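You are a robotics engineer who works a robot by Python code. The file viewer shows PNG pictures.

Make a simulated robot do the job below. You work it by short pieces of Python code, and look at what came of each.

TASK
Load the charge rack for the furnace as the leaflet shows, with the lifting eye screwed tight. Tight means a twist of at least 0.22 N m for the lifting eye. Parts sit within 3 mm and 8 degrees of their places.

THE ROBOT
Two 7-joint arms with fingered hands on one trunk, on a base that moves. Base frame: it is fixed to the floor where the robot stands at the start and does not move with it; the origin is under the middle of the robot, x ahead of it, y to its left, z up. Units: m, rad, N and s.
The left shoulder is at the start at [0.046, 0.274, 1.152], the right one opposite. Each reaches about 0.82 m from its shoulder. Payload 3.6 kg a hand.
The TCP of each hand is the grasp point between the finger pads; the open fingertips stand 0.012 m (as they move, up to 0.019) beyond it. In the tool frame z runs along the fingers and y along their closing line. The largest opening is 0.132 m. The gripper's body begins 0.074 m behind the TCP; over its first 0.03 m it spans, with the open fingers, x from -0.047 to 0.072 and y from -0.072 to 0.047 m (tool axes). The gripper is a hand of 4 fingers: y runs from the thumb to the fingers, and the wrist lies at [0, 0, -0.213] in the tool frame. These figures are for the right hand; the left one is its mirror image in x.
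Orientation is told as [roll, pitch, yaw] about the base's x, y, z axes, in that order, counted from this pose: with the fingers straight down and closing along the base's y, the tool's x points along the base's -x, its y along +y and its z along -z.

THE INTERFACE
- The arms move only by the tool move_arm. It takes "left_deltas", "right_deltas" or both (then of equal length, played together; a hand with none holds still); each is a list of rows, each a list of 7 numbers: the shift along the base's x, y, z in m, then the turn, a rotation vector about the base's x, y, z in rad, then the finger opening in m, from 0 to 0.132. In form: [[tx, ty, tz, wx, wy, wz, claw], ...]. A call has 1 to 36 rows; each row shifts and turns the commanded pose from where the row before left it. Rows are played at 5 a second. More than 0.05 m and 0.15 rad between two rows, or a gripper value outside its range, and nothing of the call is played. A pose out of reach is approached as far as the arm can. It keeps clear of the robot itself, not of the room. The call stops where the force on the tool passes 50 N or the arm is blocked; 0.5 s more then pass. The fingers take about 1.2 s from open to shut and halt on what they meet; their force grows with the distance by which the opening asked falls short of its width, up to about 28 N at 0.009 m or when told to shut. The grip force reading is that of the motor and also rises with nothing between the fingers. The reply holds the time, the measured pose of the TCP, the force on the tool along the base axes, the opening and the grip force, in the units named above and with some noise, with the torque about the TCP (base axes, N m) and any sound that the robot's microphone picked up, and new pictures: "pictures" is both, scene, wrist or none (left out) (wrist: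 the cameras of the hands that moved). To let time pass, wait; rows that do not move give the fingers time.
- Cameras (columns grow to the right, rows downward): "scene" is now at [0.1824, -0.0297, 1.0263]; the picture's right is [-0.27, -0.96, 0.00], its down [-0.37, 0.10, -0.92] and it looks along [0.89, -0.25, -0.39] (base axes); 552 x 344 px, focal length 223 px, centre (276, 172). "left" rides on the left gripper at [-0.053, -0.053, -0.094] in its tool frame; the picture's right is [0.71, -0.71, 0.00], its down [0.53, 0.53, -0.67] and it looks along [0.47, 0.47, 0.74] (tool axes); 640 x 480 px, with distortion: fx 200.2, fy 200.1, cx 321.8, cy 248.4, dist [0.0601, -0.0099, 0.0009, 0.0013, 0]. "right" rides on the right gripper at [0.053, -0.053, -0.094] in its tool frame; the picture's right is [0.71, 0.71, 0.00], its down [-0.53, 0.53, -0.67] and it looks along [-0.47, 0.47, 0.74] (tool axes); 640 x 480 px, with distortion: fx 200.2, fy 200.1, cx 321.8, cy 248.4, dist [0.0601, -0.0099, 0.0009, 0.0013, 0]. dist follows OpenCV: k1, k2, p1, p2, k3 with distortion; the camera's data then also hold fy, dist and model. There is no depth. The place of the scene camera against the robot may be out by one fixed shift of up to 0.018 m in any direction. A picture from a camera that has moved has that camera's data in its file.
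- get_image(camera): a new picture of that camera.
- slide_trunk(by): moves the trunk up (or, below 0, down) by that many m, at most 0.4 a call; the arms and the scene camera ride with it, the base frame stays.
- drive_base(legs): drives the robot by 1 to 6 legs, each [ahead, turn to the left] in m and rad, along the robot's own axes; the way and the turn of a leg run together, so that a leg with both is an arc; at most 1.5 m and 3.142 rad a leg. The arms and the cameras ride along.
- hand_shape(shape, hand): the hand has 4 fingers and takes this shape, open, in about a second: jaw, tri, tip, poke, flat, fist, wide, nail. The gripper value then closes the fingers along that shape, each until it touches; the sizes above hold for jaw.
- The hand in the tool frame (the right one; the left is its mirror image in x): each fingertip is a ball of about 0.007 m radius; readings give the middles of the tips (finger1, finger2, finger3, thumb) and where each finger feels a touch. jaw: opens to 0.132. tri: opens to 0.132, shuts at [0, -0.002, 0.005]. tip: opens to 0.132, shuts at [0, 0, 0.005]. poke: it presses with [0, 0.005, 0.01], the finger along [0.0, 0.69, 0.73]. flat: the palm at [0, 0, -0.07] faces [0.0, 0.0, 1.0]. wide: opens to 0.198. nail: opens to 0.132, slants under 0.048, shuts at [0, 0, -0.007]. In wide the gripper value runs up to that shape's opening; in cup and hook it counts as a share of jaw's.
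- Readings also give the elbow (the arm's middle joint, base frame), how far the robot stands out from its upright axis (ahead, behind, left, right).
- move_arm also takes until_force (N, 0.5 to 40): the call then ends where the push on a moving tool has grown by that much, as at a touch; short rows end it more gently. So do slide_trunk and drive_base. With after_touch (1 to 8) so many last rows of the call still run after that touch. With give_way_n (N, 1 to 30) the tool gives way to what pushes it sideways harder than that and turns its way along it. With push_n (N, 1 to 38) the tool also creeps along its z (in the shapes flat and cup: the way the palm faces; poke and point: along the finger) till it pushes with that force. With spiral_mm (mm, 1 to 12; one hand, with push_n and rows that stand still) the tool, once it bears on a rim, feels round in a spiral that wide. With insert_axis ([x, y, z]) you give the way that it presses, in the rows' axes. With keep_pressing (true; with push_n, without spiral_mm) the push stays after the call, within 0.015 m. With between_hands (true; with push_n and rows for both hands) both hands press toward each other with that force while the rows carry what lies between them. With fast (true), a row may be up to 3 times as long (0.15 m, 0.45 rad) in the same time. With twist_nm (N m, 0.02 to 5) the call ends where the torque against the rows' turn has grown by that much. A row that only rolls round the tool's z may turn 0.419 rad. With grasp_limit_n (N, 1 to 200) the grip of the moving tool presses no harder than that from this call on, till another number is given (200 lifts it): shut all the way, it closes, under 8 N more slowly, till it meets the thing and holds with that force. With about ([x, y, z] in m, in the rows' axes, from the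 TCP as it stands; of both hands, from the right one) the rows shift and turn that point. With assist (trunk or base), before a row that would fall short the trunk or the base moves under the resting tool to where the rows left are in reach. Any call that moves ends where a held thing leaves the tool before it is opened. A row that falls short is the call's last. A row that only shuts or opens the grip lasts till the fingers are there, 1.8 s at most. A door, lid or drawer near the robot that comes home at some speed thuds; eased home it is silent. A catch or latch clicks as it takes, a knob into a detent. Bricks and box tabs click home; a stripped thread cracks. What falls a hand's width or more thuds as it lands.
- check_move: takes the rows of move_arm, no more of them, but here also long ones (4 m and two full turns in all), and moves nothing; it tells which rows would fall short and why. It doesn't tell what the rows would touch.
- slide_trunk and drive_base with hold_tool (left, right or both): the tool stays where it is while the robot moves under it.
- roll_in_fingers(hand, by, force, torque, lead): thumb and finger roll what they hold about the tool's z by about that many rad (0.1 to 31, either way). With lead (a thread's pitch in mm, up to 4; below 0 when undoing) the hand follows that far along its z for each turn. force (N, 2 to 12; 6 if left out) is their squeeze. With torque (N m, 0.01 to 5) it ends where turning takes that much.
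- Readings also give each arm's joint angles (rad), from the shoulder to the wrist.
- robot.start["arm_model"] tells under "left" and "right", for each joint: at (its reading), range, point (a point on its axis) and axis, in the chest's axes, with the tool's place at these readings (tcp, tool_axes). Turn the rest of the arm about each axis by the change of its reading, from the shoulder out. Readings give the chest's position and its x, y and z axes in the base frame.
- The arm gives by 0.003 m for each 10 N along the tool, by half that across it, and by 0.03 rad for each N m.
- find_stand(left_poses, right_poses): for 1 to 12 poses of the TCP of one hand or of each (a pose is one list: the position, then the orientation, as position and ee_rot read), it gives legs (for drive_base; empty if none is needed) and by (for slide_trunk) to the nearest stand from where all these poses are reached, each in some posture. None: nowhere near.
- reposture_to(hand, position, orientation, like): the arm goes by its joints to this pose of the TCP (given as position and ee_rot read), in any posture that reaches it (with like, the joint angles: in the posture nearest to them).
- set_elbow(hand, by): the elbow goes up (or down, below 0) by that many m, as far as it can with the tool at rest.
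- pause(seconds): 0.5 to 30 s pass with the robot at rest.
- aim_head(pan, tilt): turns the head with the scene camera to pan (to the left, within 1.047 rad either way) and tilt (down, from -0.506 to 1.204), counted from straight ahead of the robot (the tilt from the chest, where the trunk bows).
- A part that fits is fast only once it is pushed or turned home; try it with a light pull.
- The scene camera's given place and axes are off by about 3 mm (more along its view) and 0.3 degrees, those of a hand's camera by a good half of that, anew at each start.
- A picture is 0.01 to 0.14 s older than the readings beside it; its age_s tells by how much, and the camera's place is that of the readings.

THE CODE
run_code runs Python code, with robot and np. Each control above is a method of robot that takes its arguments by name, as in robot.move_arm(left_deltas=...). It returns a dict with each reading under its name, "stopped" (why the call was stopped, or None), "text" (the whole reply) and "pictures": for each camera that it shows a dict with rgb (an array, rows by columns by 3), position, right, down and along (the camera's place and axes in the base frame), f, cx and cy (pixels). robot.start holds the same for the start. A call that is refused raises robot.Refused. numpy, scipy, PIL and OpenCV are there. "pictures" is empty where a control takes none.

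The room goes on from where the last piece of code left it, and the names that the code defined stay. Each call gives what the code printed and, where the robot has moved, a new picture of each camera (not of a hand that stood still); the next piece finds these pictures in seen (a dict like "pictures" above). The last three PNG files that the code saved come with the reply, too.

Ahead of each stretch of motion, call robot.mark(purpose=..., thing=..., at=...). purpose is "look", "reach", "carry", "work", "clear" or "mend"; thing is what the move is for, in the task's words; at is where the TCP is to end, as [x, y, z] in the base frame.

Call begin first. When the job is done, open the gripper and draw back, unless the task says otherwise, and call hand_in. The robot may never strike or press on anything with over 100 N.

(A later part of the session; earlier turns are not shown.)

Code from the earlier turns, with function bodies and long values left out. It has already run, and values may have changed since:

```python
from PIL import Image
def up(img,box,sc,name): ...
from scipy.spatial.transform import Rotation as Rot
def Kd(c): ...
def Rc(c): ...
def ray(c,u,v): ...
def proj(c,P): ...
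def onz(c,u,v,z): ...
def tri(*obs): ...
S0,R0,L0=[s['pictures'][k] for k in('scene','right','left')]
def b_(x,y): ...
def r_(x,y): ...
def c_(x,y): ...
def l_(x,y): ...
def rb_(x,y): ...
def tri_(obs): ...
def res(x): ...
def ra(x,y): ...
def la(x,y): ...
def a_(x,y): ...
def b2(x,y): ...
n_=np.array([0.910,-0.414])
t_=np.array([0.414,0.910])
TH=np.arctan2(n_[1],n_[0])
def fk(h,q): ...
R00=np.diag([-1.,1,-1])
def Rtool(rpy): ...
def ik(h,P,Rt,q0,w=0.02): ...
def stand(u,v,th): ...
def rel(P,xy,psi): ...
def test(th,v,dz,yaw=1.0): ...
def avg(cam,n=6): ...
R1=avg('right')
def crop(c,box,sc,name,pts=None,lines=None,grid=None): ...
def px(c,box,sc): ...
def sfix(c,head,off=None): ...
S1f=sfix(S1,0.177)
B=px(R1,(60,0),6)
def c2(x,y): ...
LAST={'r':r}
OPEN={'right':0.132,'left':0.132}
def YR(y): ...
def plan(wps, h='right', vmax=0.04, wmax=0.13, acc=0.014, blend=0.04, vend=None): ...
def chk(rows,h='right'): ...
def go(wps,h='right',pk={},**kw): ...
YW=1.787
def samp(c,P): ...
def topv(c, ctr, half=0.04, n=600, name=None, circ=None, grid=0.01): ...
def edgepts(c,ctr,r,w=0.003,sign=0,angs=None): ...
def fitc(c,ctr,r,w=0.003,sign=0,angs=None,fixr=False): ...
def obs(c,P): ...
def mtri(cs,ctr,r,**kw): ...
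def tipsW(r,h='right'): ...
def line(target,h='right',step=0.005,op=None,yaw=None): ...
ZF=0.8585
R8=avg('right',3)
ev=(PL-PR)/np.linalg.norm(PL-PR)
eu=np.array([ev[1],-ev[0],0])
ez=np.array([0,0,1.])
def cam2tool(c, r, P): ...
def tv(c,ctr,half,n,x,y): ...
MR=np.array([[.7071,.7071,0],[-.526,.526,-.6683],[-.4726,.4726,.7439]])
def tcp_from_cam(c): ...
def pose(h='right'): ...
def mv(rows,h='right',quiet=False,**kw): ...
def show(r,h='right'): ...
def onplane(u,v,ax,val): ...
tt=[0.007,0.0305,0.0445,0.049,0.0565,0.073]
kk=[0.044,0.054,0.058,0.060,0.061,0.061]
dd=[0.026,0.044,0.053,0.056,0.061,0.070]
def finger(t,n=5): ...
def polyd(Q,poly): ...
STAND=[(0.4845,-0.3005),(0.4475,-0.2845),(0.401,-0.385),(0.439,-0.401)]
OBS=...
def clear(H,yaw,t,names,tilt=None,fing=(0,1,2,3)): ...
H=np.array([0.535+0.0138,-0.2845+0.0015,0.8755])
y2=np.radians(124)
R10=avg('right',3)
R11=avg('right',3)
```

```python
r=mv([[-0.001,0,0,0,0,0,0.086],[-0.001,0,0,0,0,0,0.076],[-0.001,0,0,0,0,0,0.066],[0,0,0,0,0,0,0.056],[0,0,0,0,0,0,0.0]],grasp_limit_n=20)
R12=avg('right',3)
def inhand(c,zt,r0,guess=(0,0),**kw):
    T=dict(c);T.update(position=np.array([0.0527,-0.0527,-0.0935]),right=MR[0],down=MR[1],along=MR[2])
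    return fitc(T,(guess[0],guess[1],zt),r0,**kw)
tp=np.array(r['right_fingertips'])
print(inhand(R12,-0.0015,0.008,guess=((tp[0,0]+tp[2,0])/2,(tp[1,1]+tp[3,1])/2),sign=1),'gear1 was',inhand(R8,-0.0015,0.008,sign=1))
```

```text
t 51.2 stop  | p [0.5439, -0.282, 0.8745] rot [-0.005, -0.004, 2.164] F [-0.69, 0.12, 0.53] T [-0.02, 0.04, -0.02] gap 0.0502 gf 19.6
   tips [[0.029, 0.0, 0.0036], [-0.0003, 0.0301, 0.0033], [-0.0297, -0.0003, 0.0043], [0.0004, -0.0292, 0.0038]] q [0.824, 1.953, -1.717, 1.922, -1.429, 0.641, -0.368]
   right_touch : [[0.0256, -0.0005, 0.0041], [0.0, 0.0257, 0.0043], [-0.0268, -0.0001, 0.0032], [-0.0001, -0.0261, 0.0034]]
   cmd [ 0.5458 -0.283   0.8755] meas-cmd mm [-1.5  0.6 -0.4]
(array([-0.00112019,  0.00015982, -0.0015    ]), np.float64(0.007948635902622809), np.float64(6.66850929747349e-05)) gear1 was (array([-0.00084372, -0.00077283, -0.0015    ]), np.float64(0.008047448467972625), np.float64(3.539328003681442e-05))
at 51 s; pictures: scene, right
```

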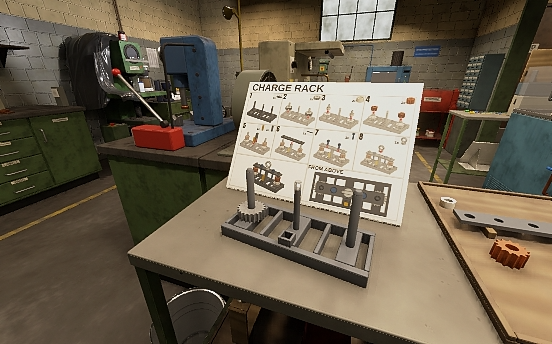

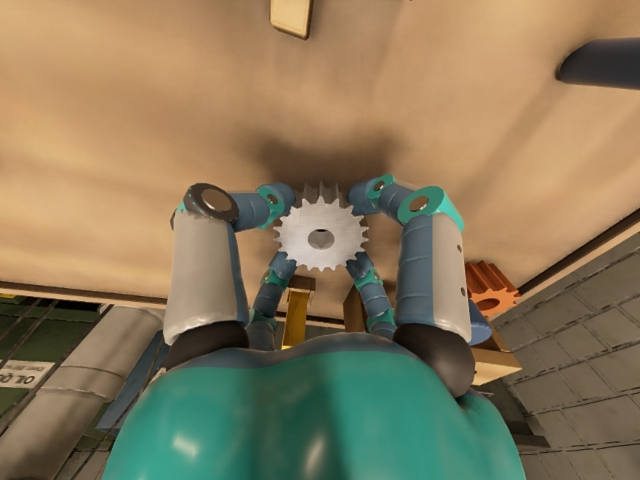

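```python
PL=np.array([0.7848,0.2747,0.9723]);PC=np.array([0.7336,0.1947,0.9686]);PR=np.array([0.682,0.1148,0.9731])
robot.mark(purpose='carry',thing='second gear',at=[0.6813,0.1142,0.900])
p=pose()[0]
r=go([(p+[0.012,0.004,0.07],None,None)],pk=dict(vmax=0.008,acc=0.003),quiet=True)
r=go([((0.575,-0.24,1.01),None,None),(PR-0.03*eu-0.025*ev+0.06*ez,YW,None)],pk=dict(vmax=0.035,acc=0.009))
V6=avg('right',3)
Image.fromarray(np.hstack([topv(V6,P,half=.015,n=400,circ=[.004,.007]) for P in (PL,PC,PR)])).save('a.png')
print(inhand(V6,-0.0015,0.008,sign=1))
```

```text
t 57.5 stop  | p [0.6426, 0.1103, 1.033] rot [0.0, -0.001, 1.793] F [0.2, -0.2, -2.8] T [0.02, 0.01, 0.02] gap 0.0502 gf 20.2
   tips [[0.029, 0.0, 0.0036], [-0.0003, 0.0301, 0.0033], [-0.0297, -0.0003, 0.0043], [0.0004, -0.0292, 0.0038]] q [1.407, 1.162, -1.285, 2.135, -1.496, 1.475, 1.22]
   right_touch : [[0.0262, -0.0002, 0.0045], [0.0001, 0.0256, 0.0042], [-0.0255, 0.0003, 0.0043], [0.0006, -0.0261, 0.0039]]
   cmd [0.6433 0.1099 1.0331] meas-cmd mm [-0.1  0.1 -0.2]
(array([-0.00088996, -0.00022365, -0.0015    ]), np.float64(0.007889892841287273), np.float64(5.224104877694569e-05))
at 57 s; pictures: scene, right, a.png
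```

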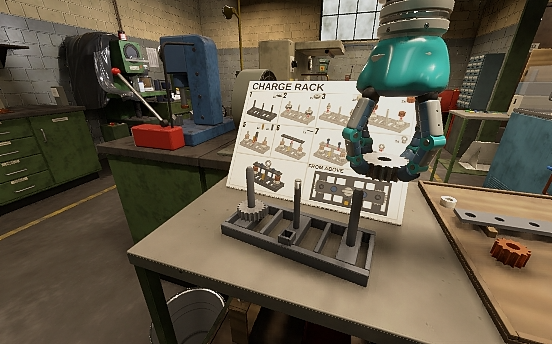

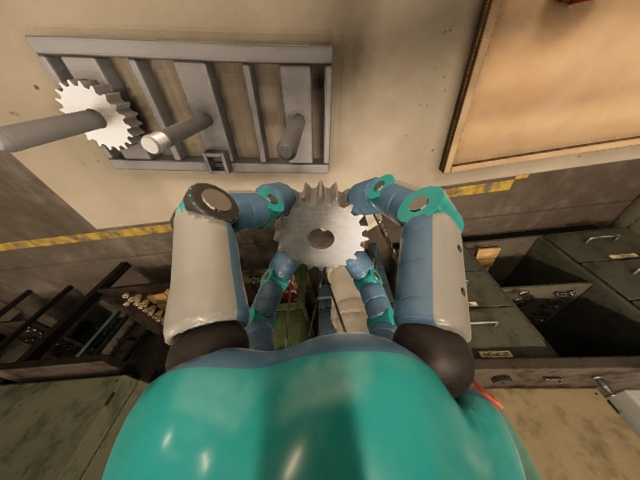

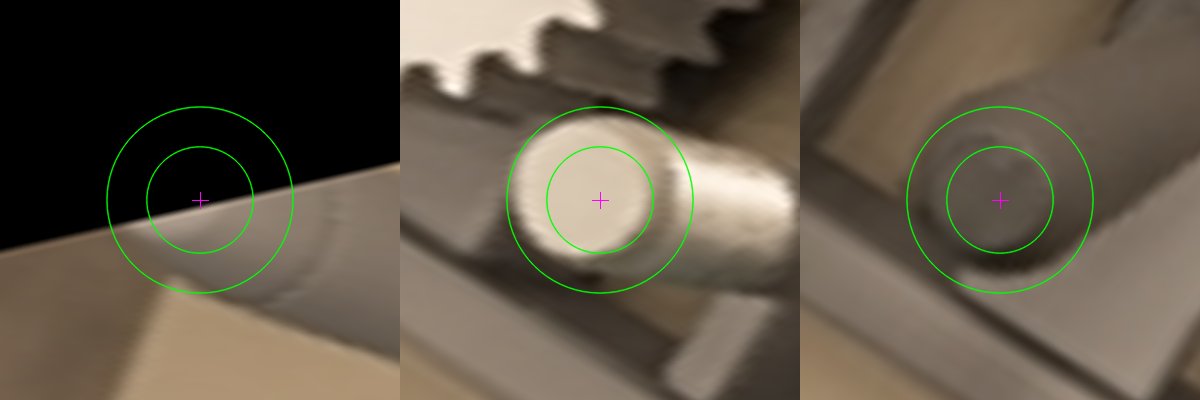

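```python
TR=np.array([0.6809,0.1147]);TL=np.array([0.7831,0.2741])
r=go([((*TR,1.02),YW,None),((*TR,1.0),YW,None)],pk=dict(vmax=0.012,acc=0.004),quiet=True)
r=mv(line((*TR,0.968),step=0.004),until_force=4)
```

```text
t 61.5 stop  | p [0.6794, 0.1144, 0.9681] rot [-0.001, -0.001, 1.793] F [2.8, -0.8, -2.3] T [0.0, 0.01, 0.02] gap 0.0502 gf 19.9
   tips [[0.029, 0.0, 0.0036], [-0.0003, 0.0301, 0.0033], [-0.0297, -0.0003, 0.0043], [0.0004, -0.0292, 0.0038]] q [1.307, 1.061, -1.361, 1.962, -1.632, 1.384, 1.127]
   right_touch : [[0.0261, -0.0003, 0.004], [-0.0002, 0.0262, 0.004], [-0.0263, 0.0, 0.0043], [0.0013, -0.0264, 0.0047]]
   cmd [0.6809 0.1147 0.968 ] meas-cmd mm [-0.5 -0.2  0. ]
at 62 s; pictures: scene, right
```

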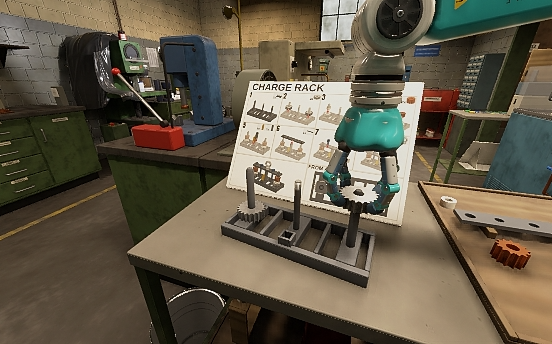

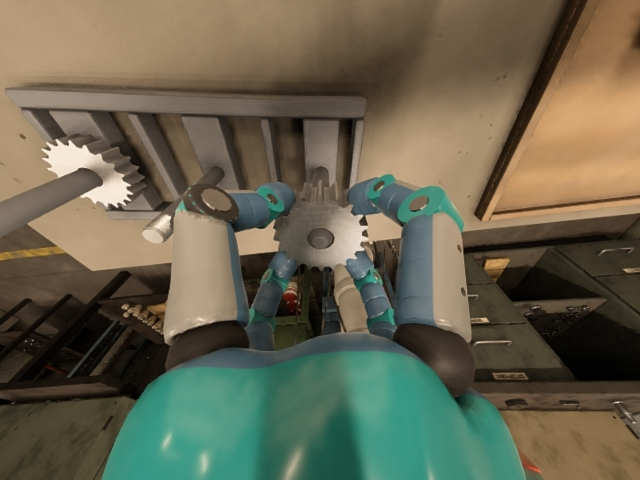

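```python
TR=np.array([0.6819,0.1145])
p=pose()[0]
r=mv(line((*TR,p[2]-0.005))+[[0,0,-(p[2]-0.005-0.901)/13,0,0,0,0.]]*13,until_force=4)
if pose()[0][2]<0.905:
    robot.mark(purpose='clear',thing='second gear',at=[*TR,1.02])
    r=mv([[0,0,0,0,0,0,0.076]],quiet=True)
    V7=avg('right',3)
    r=go([((*TR,1.02),None,None)],pk=dict(vmax=0.018,acc=0.006))
    V8=avg('right',3);Sf=avg('scene',3);crop(Sf,(210,160,390,295),7,'a.png')
```

```text
t 65.0 stop  | p [0.6806, 0.1155, 0.8999] rot [-0.001, -0.001, 1.793] F [-0.1, -0.3, -2.0] T [0.01, 0.0, 0.01] gap 0.0502 gf 20.1
   tips [[0.029, 0.0, 0.0036], [-0.0003, 0.0301, 0.0033], [-0.0297, -0.0003, 0.0043], [0.0004, -0.0292, 0.0038]] q [1.206, 0.99, -1.436, 1.887, -1.761, 1.281, 1.122]
   right_touch : [[0.0265, -0.0004, 0.0041], [0.0, 0.0263, 0.0038], [-0.0262, 0.0, 0.0036], [0.0, -0.0255, 0.0041]]
   cmd [0.6819 0.1145 0.901 ] meas-cmd mm [-1.1  1.3 -0.9]
t 68.6 stop  | p [0.6795, 0.1149, 1.0194] rot [-0.001, -0.001, 1.793] F [-0.2, -0.5, -0.4] T [0.0, 0.03, -0.02] gap 0.0757 gf 0.0
   tips [[0.0441, 0.0001, 0.0056], [-0.0003, 0.0451, 0.005], [-0.0443, 0.0009, 0.0048], [-0.0008, -0.0453, 0.005]] q [1.381, 1.098, -1.3, 1.977, -1.532, 1.464, 1.117]
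   cmd [0.6819 0.1145 1.02  ] meas-cmd mm [-0.7  0.2 -0.8]
at 69 s; pictures: scene, right, a.png
```

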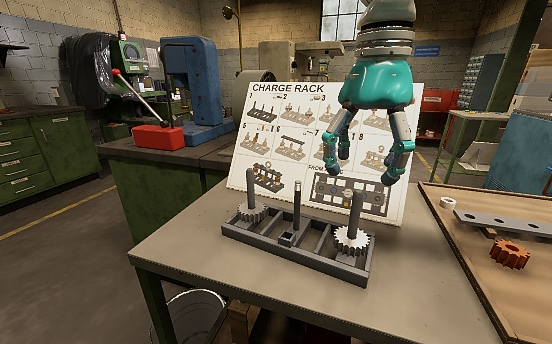

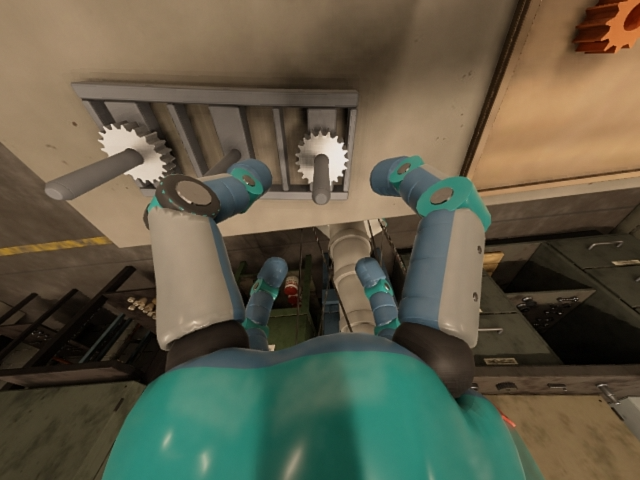

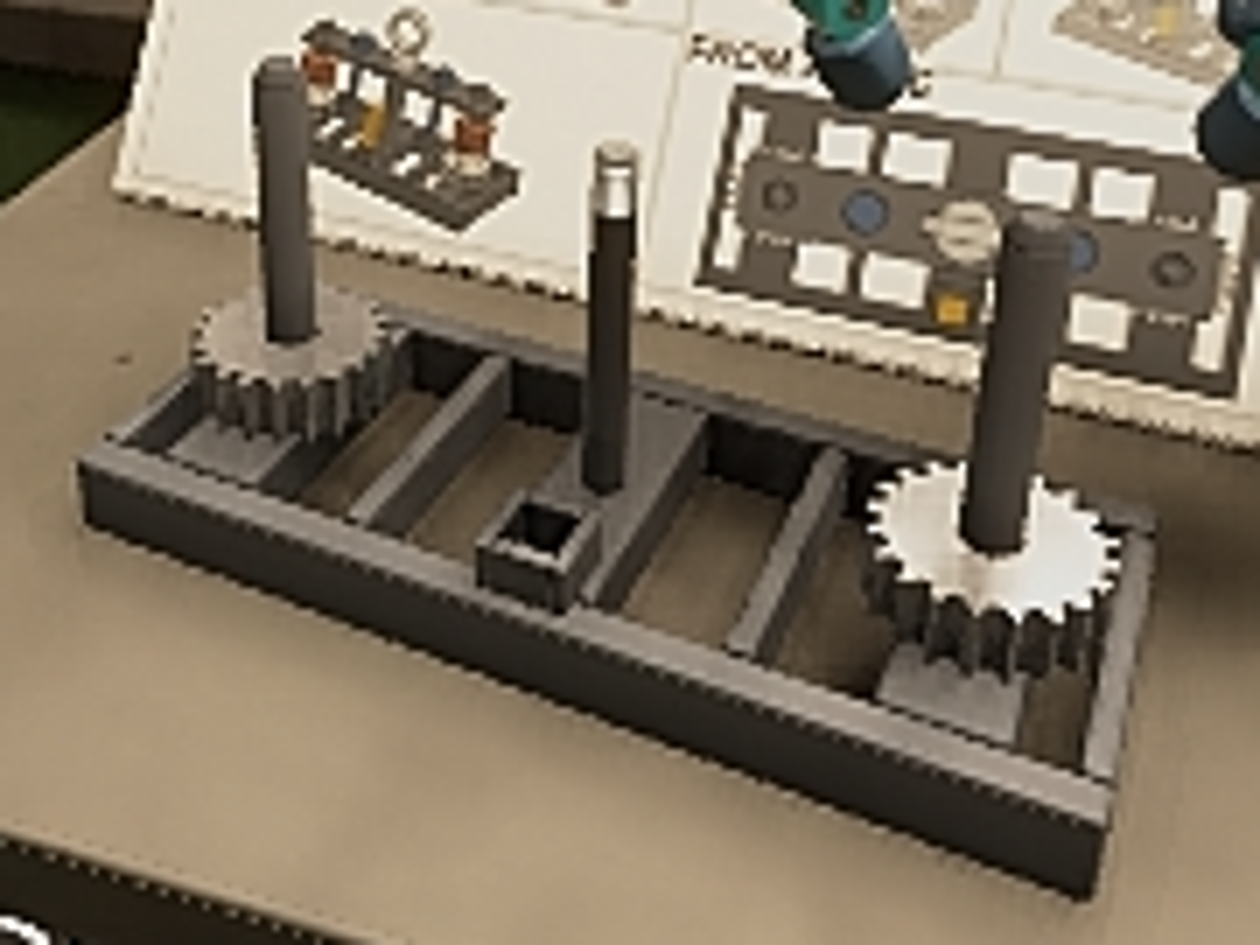

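```python
LA=px(S1f,(220,75),7)
def uv(P): P=np.array(P);return np.array([P[:2]@n_,P[:2]@t_,*P[2:]]).round(4)
def W(u,v,z): return np.array([*(u*n_+v*t_),z])/np.array([n_@n_,n_@n_,1])
for nme,o in dict(TR=(LA(1428,57),a_(1240,85)),TL=(LA(212,43),a_(242,122)),BR=(LA(1265,1055),a_(1105,963))).items():
    P=tri(*o);print(nme,P,uv(P[0]))
print(tri(LA(1428,57),(R1,26.5,122.5)))
print('wall inner',uv(onz(*B(600,248),0.865)),uv(onz(*B(1200,97),0.865)),'outer',uv(onz(*B(600,283),0.865)),'back inner',uv(onz(*B(120,175),0.865)))
print('ring',uv(onz(*B(459,131),0.872)),fitc(R1,(0.8005,-0.1635,0.872),0.014,sign=-1),fitc(R1,(0.8005,-0.1635,0.872),0.008,sign=1))
print(fitc(R0,(0.418,-0.327,0.872),0.014,sign=-1),uv((0.418,-0.327)),[uv(p) for p in STAND])
```

```text
TR (array([ 0.8716, -0.0933,  1.1108]), [[0.1, -0.2], [-0.0, 0.2]]) [0.8318 0.2759 1.1108]
TL (array([1.0757, 0.2688, 1.1126]), [[-0.0, 0.1], [0.0, -0.1]]) [0.8676 0.6899 1.1126]
BR (array([ 0.7458, -0.0203,  0.8494]), [[-0.0, 0.0], [0.0, -0.0]]) [0.6871 0.2903 0.8494]
(array([ 0.879 , -0.0974,  1.1106]), [[-0.6, -0.1], [-0.6, -1.2]])
wall inner [0.7774 0.2075 0.865 ] [0.5927 0.2089 0.865 ] outer [0.7826 0.2138 0.865 ] back inner [0.8999 0.1738 0.865 ]
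ring [0.7956 0.1829 0.872 ] (array([ 0.80032176, -0.16305642,  0.872     ]), np.float64(0.014410562900547581), np.float64(0.00015243458070764767)) (array([ 0.79995617, -0.16288317,  0.872     ]), np.float64(0.007773264121837723), np.float64(0.00011078628733267278))
(array([ 0.4180481 , -0.32695519,  0.872     ]), np.float64(0.014407762224331317), np.float64(0.0002365961712544473)) [ 0.5158 -0.1245] [array([ 0.5653, -0.0729]), array([ 0.525 , -0.0736]), array([ 0.5243, -0.1843]), array([ 0.5655, -0.1832])]
at 69 s; pictures: none, as the robot has not moved
```

```python
YB=TH+np.radians(135)
robot.mark(purpose='reach',thing='first white spacer',at=[0.799,-0.166,0.874])
r=go([(W(0.62,0.17,1.0),None,0.05),(W(0.7956,0.179,0.96),YB,0.042),(W(0.7956,0.180,0.915),YB,0.042)],pk=dict(vmax=0.03,acc=0.006))
R13=avg('right',3)
print(mtri([R13,R1],(0.800,-0.163,0.872),0.008,sign=1))
Image.fromarray(np.hstack([topv(R13,(0.800,-0.163,z),half=.04,n=600,circ=[.008,.0143]) for z in (0.873,ZF)])).save('a.png')
```

```text
t 72.9 stop  | p [0.7964, -0.1651, 0.9128] rot [0.0, -0.004, 1.936] F [-0.6, -0.5, -0.2] T [0.03, 0.0, -0.01] gap 0.0421 gf 0.1
   tips [[0.0279, -0.0003, 0.0052], [0.0, 0.0281, 0.0047], [-0.0284, 0.0, 0.0043], [-0.0002, -0.0275, 0.0044]] q [1.075, 1.302, -1.358, 1.246, -1.445, 1.22, -0.04]
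   cmd [ 0.7989 -0.1657  0.915 ] meas-cmd mm [-1.1  0.3 -1.7]
    [ 0.799  -0.1602  0.872 ] 0.0084 8e-05
    [ 0.8    -0.1629  0.872 ] 0.0078 0.00011
(array([ 0.7995, -0.1614,  0.874 ]), [[1.1, 0.2], [0.3, 0.8]])
at 73 s; pictures: scene, right, a.png
```

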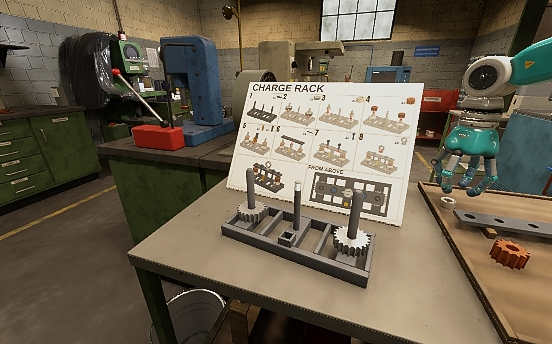

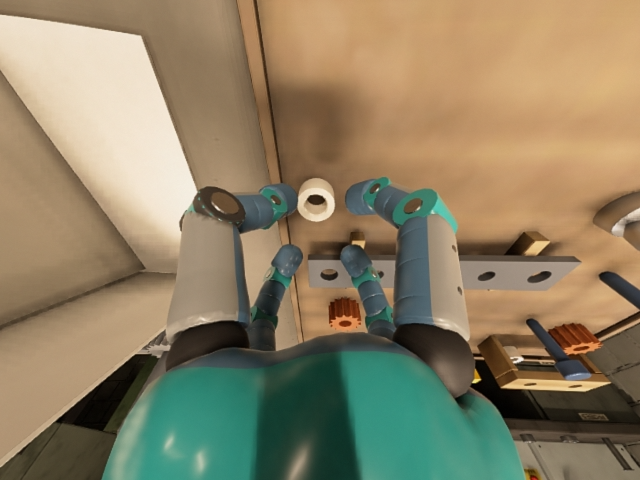

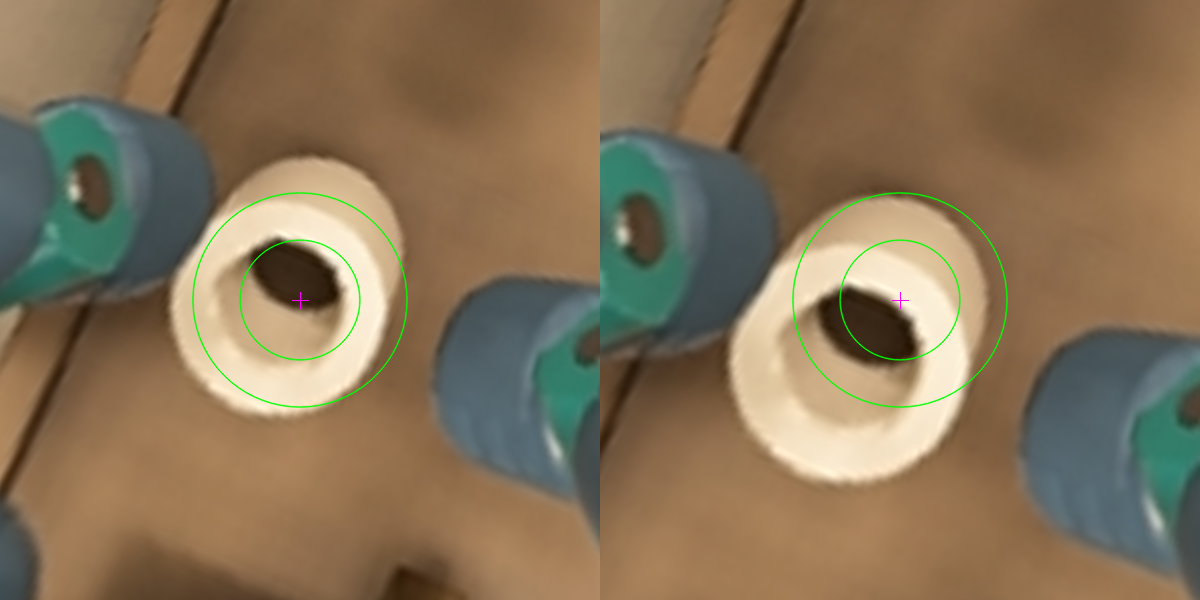

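```python
r=mv(line((0.7992,-0.1645,0.875),step=0.004),until_force=3)
R14=avg('right',2)
if pose()[0][2]<0.8775:
    r=mv([[0,0,0.001 if r['stopped'] else 0,0,0,0,0.034],[0,0,0,0,0,0,0.0]],grasp_limit_n=12)
    R15=avg('right',3)
    print(inhand(R15,0.001,0.008,sign=1))
    crop(R15,(240,150,400,290),6,'a.png')
```

```text
t 75.4 stop  | p [0.7969, -0.1636, 0.8733] rot [0.0, -0.006, 1.936] F [-0.7, 0.1, -0.2] T [-0.02, 0.02, 0.01] gap 0.0421 gf 0.0
   tips [[0.0279, -0.0003, 0.0052], [0.0, 0.0281, 0.0047], [-0.0284, 0.0, 0.0043], [-0.0002, -0.0275, 0.0044]] q [1.018, 1.239, -1.368, 1.183, -1.459, 1.152, -0.056]
   cmd [ 0.7992 -0.1645  0.875 ] meas-cmd mm [-1.   1.2 -1.8]
t 77.1 stop  | p [0.7965, -0.1656, 0.8733] rot [-0.001, -0.003, 1.933] F [-0.12, 0.14, 0.08] T [0.0, 0.02, 0.0] gap 0.0241 gf 12.3
   tips [[0.0182, 0.0, 0.005], [0.0004, 0.0181, 0.0052], [-0.0197, 0.0001, 0.0052], [0.0003, -0.019, 0.0056]] q [1.019, 1.241, -1.368, 1.185, -1.459, 1.154, -0.056]
   right_touch : [[0.013, -0.0005, 0.0053], [-0.0005, 0.013, 0.0049], [-0.0149, 0.0, 0.0049], [-0.0017, -0.0148, 0.0046]]
   cmd [ 0.7992 -0.1645  0.875 ] meas-cmd mm [-1.7 -1.  -1.2]
(array([-0.00176725, -0.00072151,  0.001     ]), np.float64(0.008366291024463016), np.float64(6.914700755871293e-05))
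at 77 s; pictures: scene, right, a.png
```

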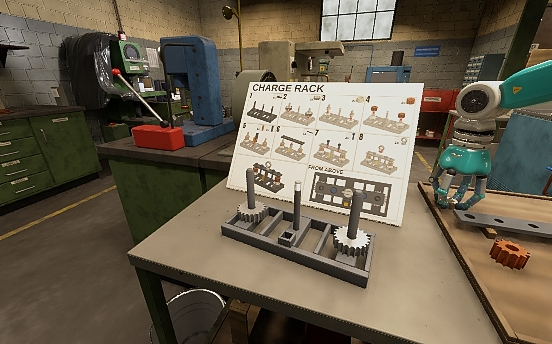

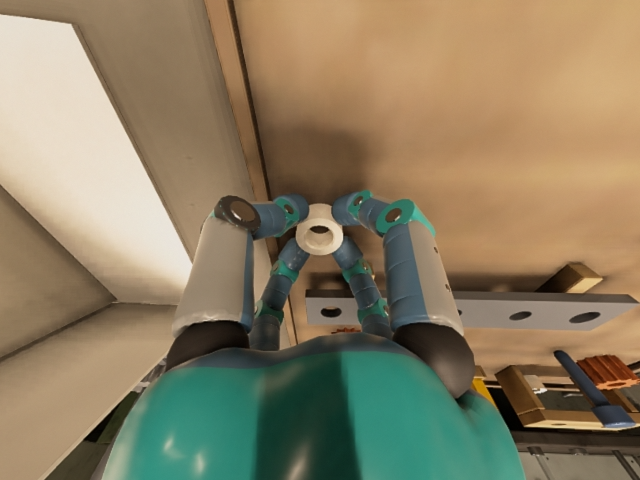

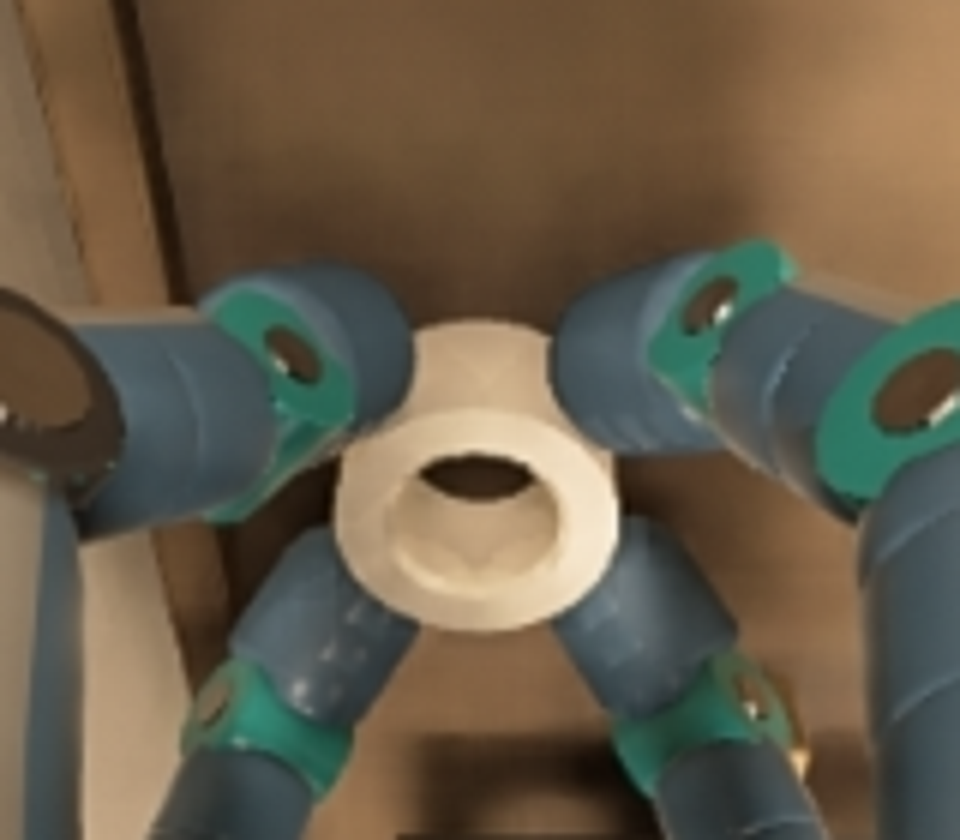

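```python
robot.mark(purpose='carry',thing='first white spacer',at=[0.7833,0.2735,0.904])
p=pose()[0]
T=TL+[0.0002,-0.0006]
r=go([(p+[0,0,0.03],None,None)],pk=dict(vmax=0.008,acc=0.004),quiet=True)
r=go([(W(0.78,0.17,0.97),None,None),(W(0.60,0.20,1.03),None,None),(W(0.585,0.50,1.04),YW,None),((*T,1.025),YW,None),((*T,1.0),YW,None)],pk=dict(vmax=0.035,acc=0.006))
V9=avg('right',2);print(inhand(V9,0.001,0.008,sign=1))
r=mv(line((*T,0.966),step=0.004),until_force=3)
```

```text
t 83.8 stop  | p [0.7809, 0.275, 0.9987] rot [-0.005, 0.001, 1.79] F [-0.2, -0.9, -1.4] T [0.01, 0.0, 0.0] gap 0.0253 gf 12.5
   tips [[0.0173, -0.0008, 0.0051], [-0.0002, 0.0164, 0.0037], [-0.0187, 0.0012, 0.0053], [0.0001, -0.0185, 0.0053]] q [1.522, 0.492, -1.365, 1.148, -1.534, 1.477, 0.909]
   right_touch : [[0.0129, -0.0008, 0.0054], [0.0004, 0.0128, 0.0042], [-0.0144, -0.0007, 0.0055], [-0.0006, -0.0148, 0.0054]]
   cmd [0.7833 0.2735 1.    ] meas-cmd mm [-1.1  1.2 -1.1]
(array([-0.00228536, -0.00075314,  0.001     ]), np.float64(0.00863941970342007), np.float64(0.00015331956785867684))
t 86.2 stop  | p [0.7822, 0.2744, 0.9647] rot [-0.005, 0.001, 1.79] F [0.1, -0.3, 0.0] T [0.01, 0.01, 0.01] gap 0.0253 gf 11.8
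   tips [[0.0173, -0.0008, 0.0051], [-0.0002, 0.0164, 0.0037], [-0.0187, 0.0012, 0.0053], [0.0001, -0.0185, 0.0053]] q [1.475, 0.466, -1.389, 1.122, -1.566, 1.426, 0.899]
   right_touch : [[0.0121, -0.0009, 0.0047], [-0.0004, 0.0126, 0.0037], [-0.0148, -0.0003, 0.0049], [-0.0013, -0.0148, 0.0051]]
   cmd [0.7833 0.2735 0.966 ] meas-cmd mm [-0.2  0.1 -1.2]
at 86 s; pictures: scene, right
```

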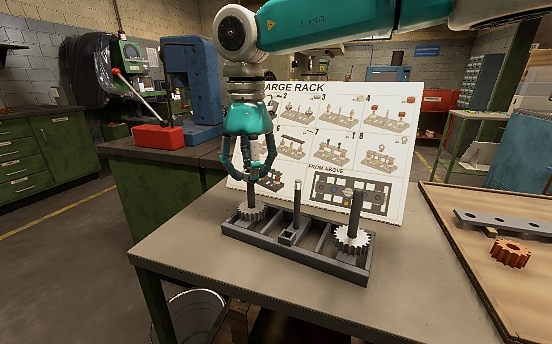

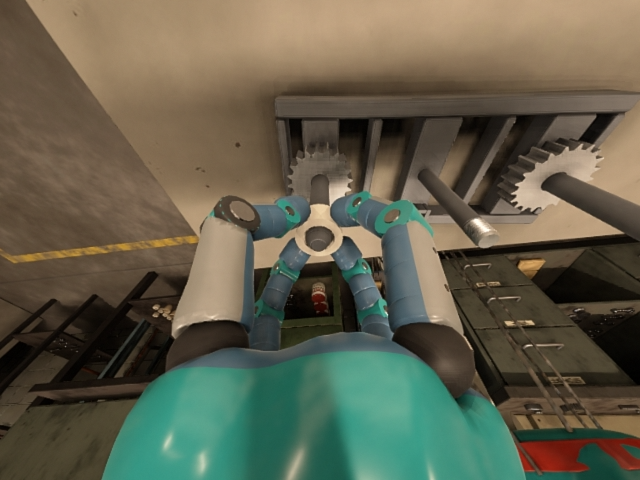

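```python
r=mv(line((*T,0.902)),until_force=3)
if pose()[0][2]<0.910:
    robot.mark(purpose='clear',thing='first white spacer',at=[*T,1.03])
    r=mv([[0,0,0.001,0,0,0,0.06]],quiet=True)
    V10=avg('right',3)
    r=go([((*T,1.03),None,0.08)],pk=dict(vmax=0.018,acc=0.006))
    Sf=avg('scene',3);crop(Sf,(210,160,390,295),7,'a.png')
```

```text
t 89.5 stop stopped in row 13 (right hand): the force on the tool changed by as mu | p [0.7824, 0.273, 0.9051] rot [-0.005, 0.001, 1.79] F [0.4, 0.1, 0.4] T [-0.02, 0.0, 0.02] gap 0.0248 gf 11.9
   tips [[0.0173, -0.0008, 0.0051], [-0.0003, 0.0169, 0.0046], [-0.0187, 0.0012, 0.0053], [0.0001, -0.0185, 0.0053]] q [1.393, 0.408, -1.429, 1.049, -1.614, 1.337, 0.871]
   right_touch : [[0.0135, -0.0006, 0.0053], [-0.0001, 0.0131, 0.0053], [-0.0143, 0.0, 0.0056], [-0.0009, -0.015, 0.0049]]
   cmd [0.7833 0.2735 0.906 ] meas-cmd mm [-0.7  0.3  0. ]
t 92.8 stop  | p [0.7813, 0.2735, 1.0306] rot [-0.005, 0.001, 1.79] F [0.4, -0.3, -0.2] T [0.01, -0.02, -0.02] gap 0.0791 gf 0.1
   tips [[0.046, 0.0, 0.0049], [-0.0003, 0.0455, 0.0049], [-0.0456, 0.0001, 0.0045], [-0.0001, -0.046, 0.0053]] q [1.569, 0.511, -1.344, 1.154, -1.503, 1.525, 0.909]
   cmd [0.7833 0.2735 1.03  ] meas-cmd mm [-0.8  0.   0.6]
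at 93 s; pictures: scene, right, a.png
```

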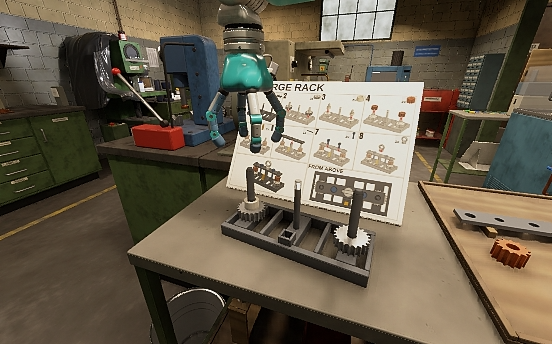

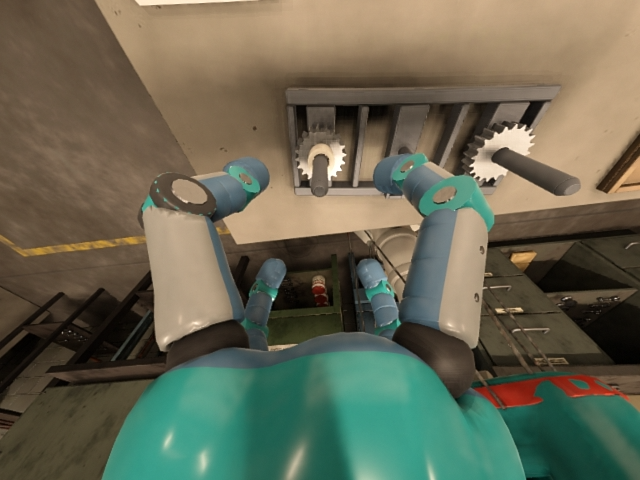

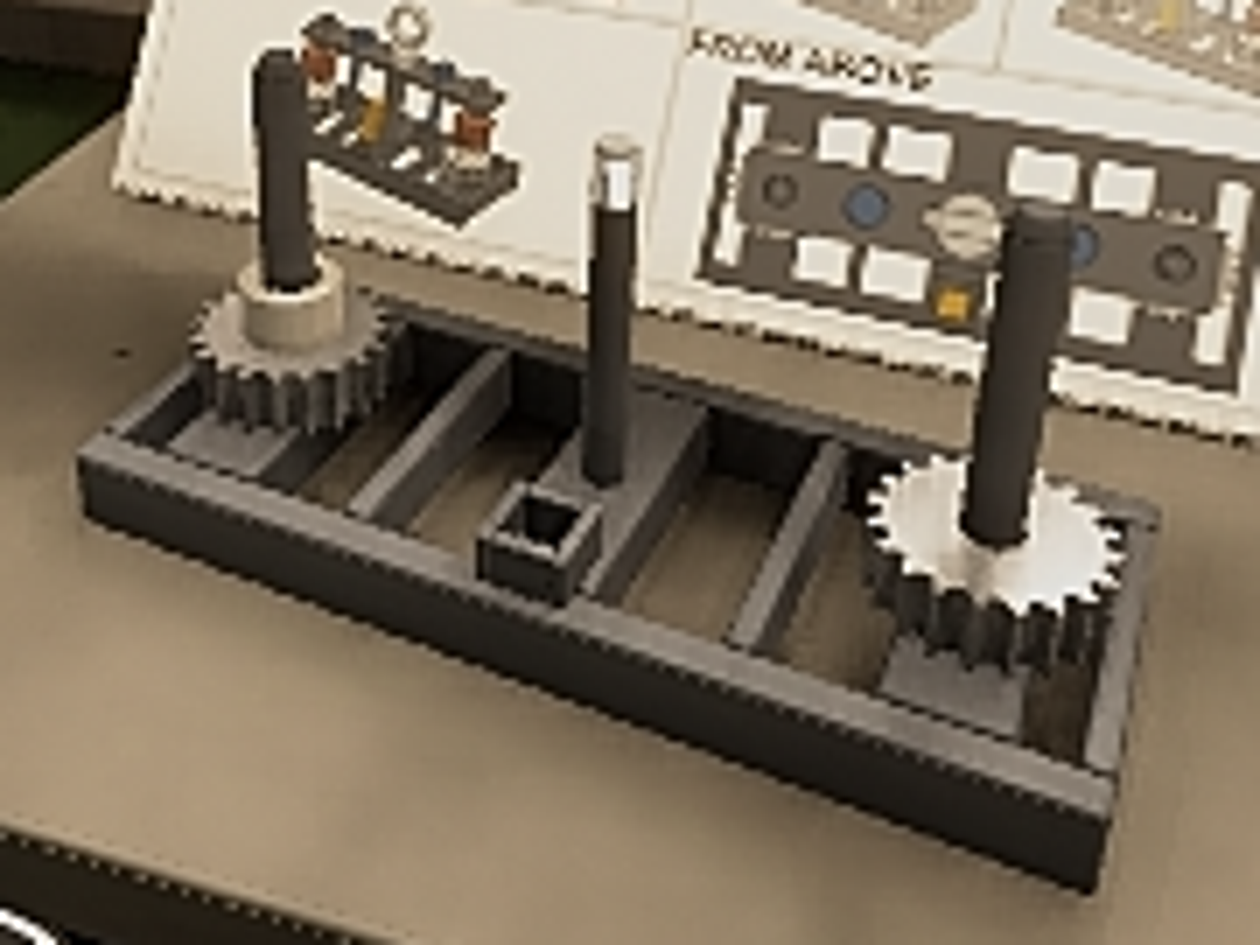

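```python
robot.mark(purpose='reach',thing='second white spacer',at=[0.418,-0.327,0.875])
r=robot.hand_shape(shape='tip',hand='right');LAST['r']=r;OPEN['right']=0.132;show(r)
Sg=avg('scene',3);V11=avg('right',3)
crop(Sg,(180,50,320,190),8,'a.png')
```

```text
t 93.7 stop  | p [0.7815, 0.2734, 1.0302] rot [-0.005, 0.001, 1.79] F [0.7, -0.7, -0.6] T [0.01, 0.0, -0.02] gap 0.1288 gf 0.0
   tips [[0.0912, 0.0, -0.0042], [-0.0002, 0.0713, 0.0046], [-0.0905, 0.0002, -0.0055], [0.001, -0.0722, 0.0052]] q [1.569, 0.511, -1.344, 1.154, -1.503, 1.524, 0.908]
at 94 s; pictures: scene, right, a.png
```

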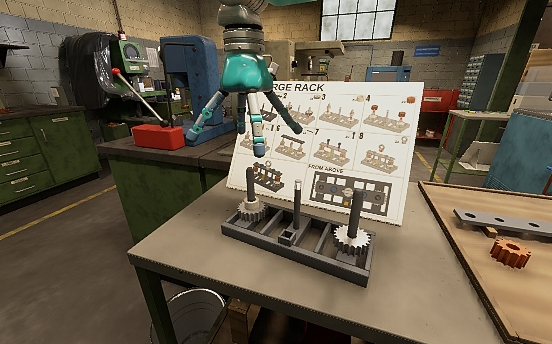

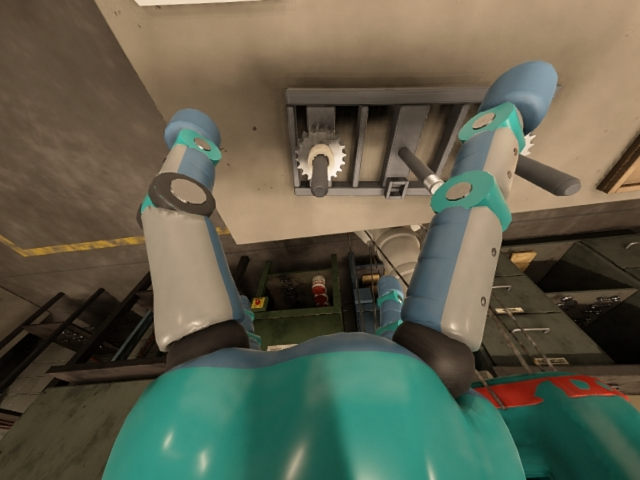

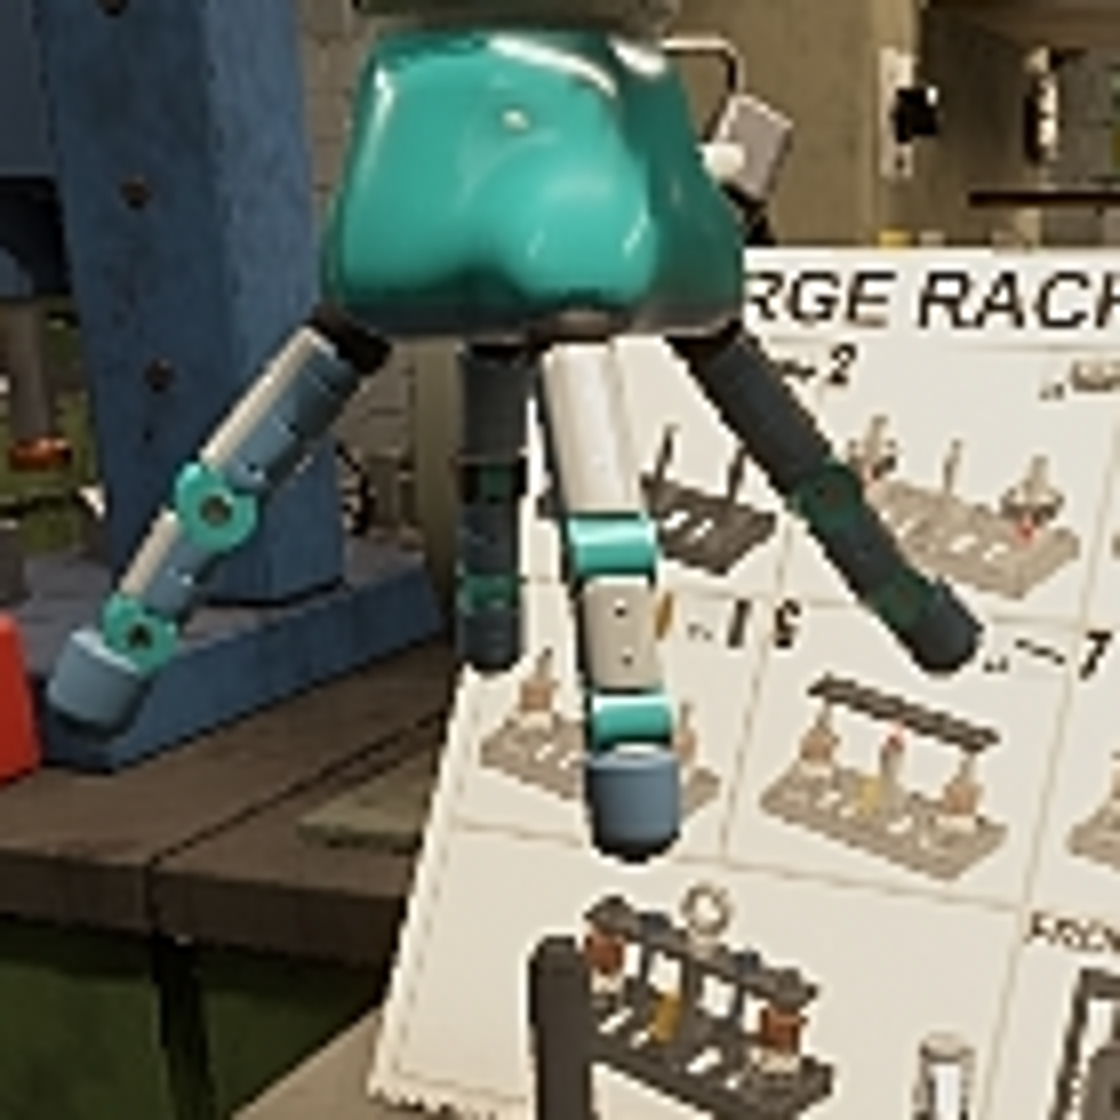

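```python
n3=np.r_[n_,0]/np.linalg.norm(n_);t3=np.r_[t_,0]/np.linalg.norm(t_)
def handpts(t,shape):
    pts=[]
    for k,a in enumerate([(1,0),(0,1),(-1,0),(0,-1)]):
        f=finger(t,7) if(shape=='jaw' or k%2) else np.array([0.036,-0.082])+np.linspace(0,1,20)[:,None]*np.array([0.060,0.074])
        pts.append(np.c_[f[:,0]*a[0],f[:,0]*a[1],f[:,1]])
    return np.vstack(pts)
def clr(H,R,t,shape,names,detail=False):
    P=handpts(t,shape)@(YR(R).as_matrix()@R00).T+H;out={}
    for nme in names:
        g,rad,top=OBS[nme]
        d=polyd(P[:,:2],g) if np.ndim(g)==2 else np.linalg.norm(P[:,:2]-g,axis=1)-rad
        dz=np.maximum(P[:,2]-top,0);out[nme]=round(float(np.min(np.where(dz>0,np.hypot(np.maximum(d,0),dz),d))-0.009),4)
    out['floor']=round(float(P[:,2].min()-0.008-ZF),4)
    return out
def rectuv(u0,u1,v0,v1): return [W(u0,v0,0)[:2],W(u1,v0,0)[:2],W(u1,v1,0)[:2],W(u0,v1,0)[:2]]
OBS['wallF']=(rectuv(0.490,0.498,-0.22,0.215),0,0.865);OBS['wallR']=(rectuv(0.49,0.91,-0.215,-0.207),0,0.865)
OBS['tube']=((0.607,-0.447),0.0125,0.935)
RING1=np.array([0.418,-0.327,0.868])
for al in(12,18,24):
    Rg=Rot.from_rotvec(-t3*np.radians(al))*Rot.from_euler('z',TH+np.pi)
    az=Rg.apply([0,0,-1]);H=RING1-0.005*az
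    print(al,clr(H,Rg,0.028,'tip',['stand','wallF','pin2','o2','yellow']),clr(H-0.04*az,Rg,0.028,'tip',['stand','pin2']))
    rows=plan([((0.66,0.05,1.07),2.0,0.06),(H-0.13*az,Rg,0.042),(H,Rg,0.042)],vmax=0.04,acc=0.01);print(len(rows),chk(rows))
```

```text
12 {'stand': -0.0003, 'wallF': 0.009, 'pin2': 0.0056, 'o2': 0.0156, 'yellow': 0.0429, 'floor': -0.0057} {'stand': 0.0081, 'pin2': 0.018, 'floor': 0.0334}
CHECK right hand would fall short: row 14, 15, 16, 17, 18 (row 14: joint 2, 4 at its end (1 is at the shoulder); short by 0.006 m and 0.017 rad; another posture of the arm reaches the last pose; with assist the robot looks for a place from which the rows are in reach)
right fingertips at the last pose, as now bent (base frame): [[0.495, -0.363, 0.897], [0.386, -0.393, 0.868], [0.332, -0.29, 0.859], [0.4
25 False
18 {'stand': -0.0003, 'wallF': 0.0088, 'pin2': 0.0065, 'o2': 0.0217, 'yellow': 0.0459, 'floor': -0.0158} {'stand': 0.0121, 'pin2': 0.0272, 'floor': 0.0222}
CHECK right hand would fall short: row 14, 15, 16, 17, 18, 19, 20 (row 14: joint 2, 4 at its end (1 is at the shoulder); short by 0.039 m and 0.07 rad; another posture of the arm reaches the last pose; with assist the robot looks for a place from which the rows are in reach)
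right fingertips at the last pose, as now bent (base frame): [[0.493, -0.361, 0.905], [0.387, -0.393, 0.868], [0.335, -0.291, 0.84
25 False
24 {'stand': -0.0003, 'wallF': 0.0085, 'pin2': 0.0084, 'o2': 0.0289, 'yellow': 0.049, 'floor': -0.0257} {'stand': 0.016, 'pin2': 0.0369, 'floor': 0.0109}
CHECK right hand would fall short: row 14, 15, 16, 17, 18, 19, 20 (row 14: joint 1, 4 at its end (1 is at the shoulder); short by 0.039 m and 0.07 rad; another posture of the arm reaches the last pose; with assist the robot looks for a place from which the rows are in reach)
right fingertips at the last pose, as now bent (base frame): [[0.489, -0.36, 0.913], [0.387, -0.393, 0.867], [0.337, -0.291, 0.84]
25 False
at 94 s; pictures: scene
```

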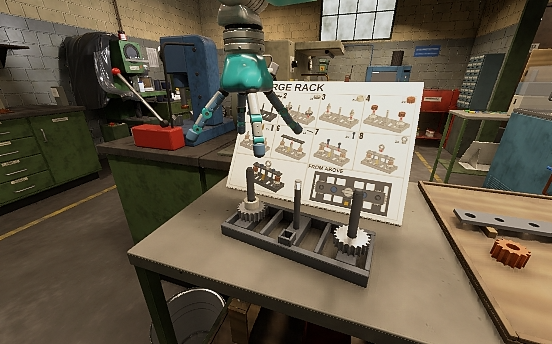

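```python
for al in(12,15,18):
    Rg=Rot.from_rotvec(-t3*np.radians(al))*Rot.from_euler('z',TH+np.pi)
    az=Rg.apply([0,0,-1]);H=RING1-0.005*az
    for back in(0.08,0.10):
        rows=plan([((0.67,0.05,1.05),2.0,0.06),((0.54,-0.28,1.0),2.6,0.042),(H-back*az,Rg,0.042),(H,Rg,0.042)],vmax=0.04,acc=0.01)
        t=robot.check_move(right_deltas=rows)['text'];print(al,back,len(rows),t[:150])
```

```text
12 0.08 25 every row is in reach
right fingertips at the last pose, as now bent (base frame): [[0.495, -0.363, 0.896], [0.387, -0.393, 0.868], [0.333, -0.29, 0.8
12 0.1 25 every row is in reach
right fingertips at the last pose, as now bent (base frame): [[0.495, -0.363, 0.896], [0.386, -0.393, 0.867], [0.333, -0.29, 0.8
15 0.08 25 every row is in reach
right fingertips at the last pose, as now bent (base frame): [[0.494, -0.362, 0.901], [0.387, -0.393, 0.868], [0.334, -0.29, 0.8
15 0.1 25 every row is in reach
right fingertips at the last pose, as now bent (base frame): [[0.494, -0.363, 0.901], [0.387, -0.393, 0.867], [0.333, -0.291, 0.
18 0.08 25 every row is in reach
right fingertips at the last pose, as now bent (base frame): [[0.492, -0.362, 0.905], [0.386, -0.393, 0.868], [0.334, -0.29, 0.8
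18 0.1 25 every row is in reach
right fingertips at the last pose, as now bent (base frame): [[0.492, -0.362, 0.905], [0.387, -0.394, 0.868], [0.334, -0.291, 0.
at 94 s; pictures: scene
```

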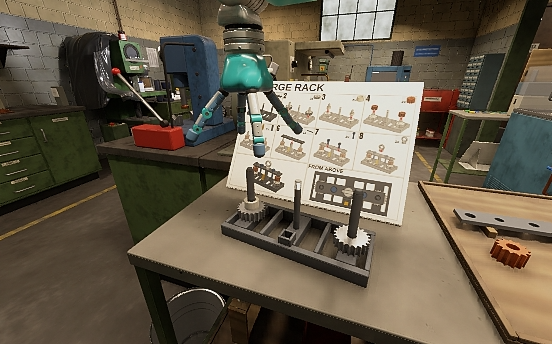

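```python
al=15;Rg=Rot.from_rotvec(-t3*np.radians(al))*Rot.from_euler('z',TH+np.pi)
az=Rg.apply([0,0,-1]);H=RING1-0.005*az
r=go([((0.67,0.05,1.05),2.0,0.06),((0.54,-0.28,1.005),2.6,0.046),(H-0.11*az,Rg,0.046),(H-0.085*az,Rg,0.046)],pk=dict(vmax=0.032,acc=0.005))
R16=avg('right',3)
print(fitc(R16,(0.418,-0.327,0.873),0.008,sign=1),fitc(R16,(0.418,-0.327,0.873),0.0143,sign=-1))
crop(R16,(200,60,460,260),5,'a.png',pts=[(0.418,-0.327,0.873)],lines=[[(*p,0.913) for p in STAND+STAND[:1]]])
```

```text
t 100.6 stop  | p [0.3948, -0.3166, 0.9549] rot [-0.001, 0.253, 2.722] F [0.3, 0.4, 0.7] T [-0.03, -0.02, 0.01] gap 0.0454 gf 0.1
   tips [[0.0943, -0.0003, -0.0085], [0.0003, 0.029, 0.0045], [-0.0905, 0.0002, -0.0055], [-0.0003, -0.0288, 0.0048]] q [0.445, 2.48, -1.855, 2.292, -0.482, 0.024, -2.171]
   cmd [ 0.3968 -0.3174  0.9549] meas-cmd mm [-1.1  0.8  0.7]
(array([ 0.4185177 , -0.32473752,  0.873     ]), np.float64(0.0082889986858991), np.float64(7.563802676329844e-05)) (array([ 0.41827516, -0.32506509,  0.873     ]), np.float64(0.014292975467500036), np.float64(0.00011069684413200347))
at 101 s; pictures: scene, right, a.png
```

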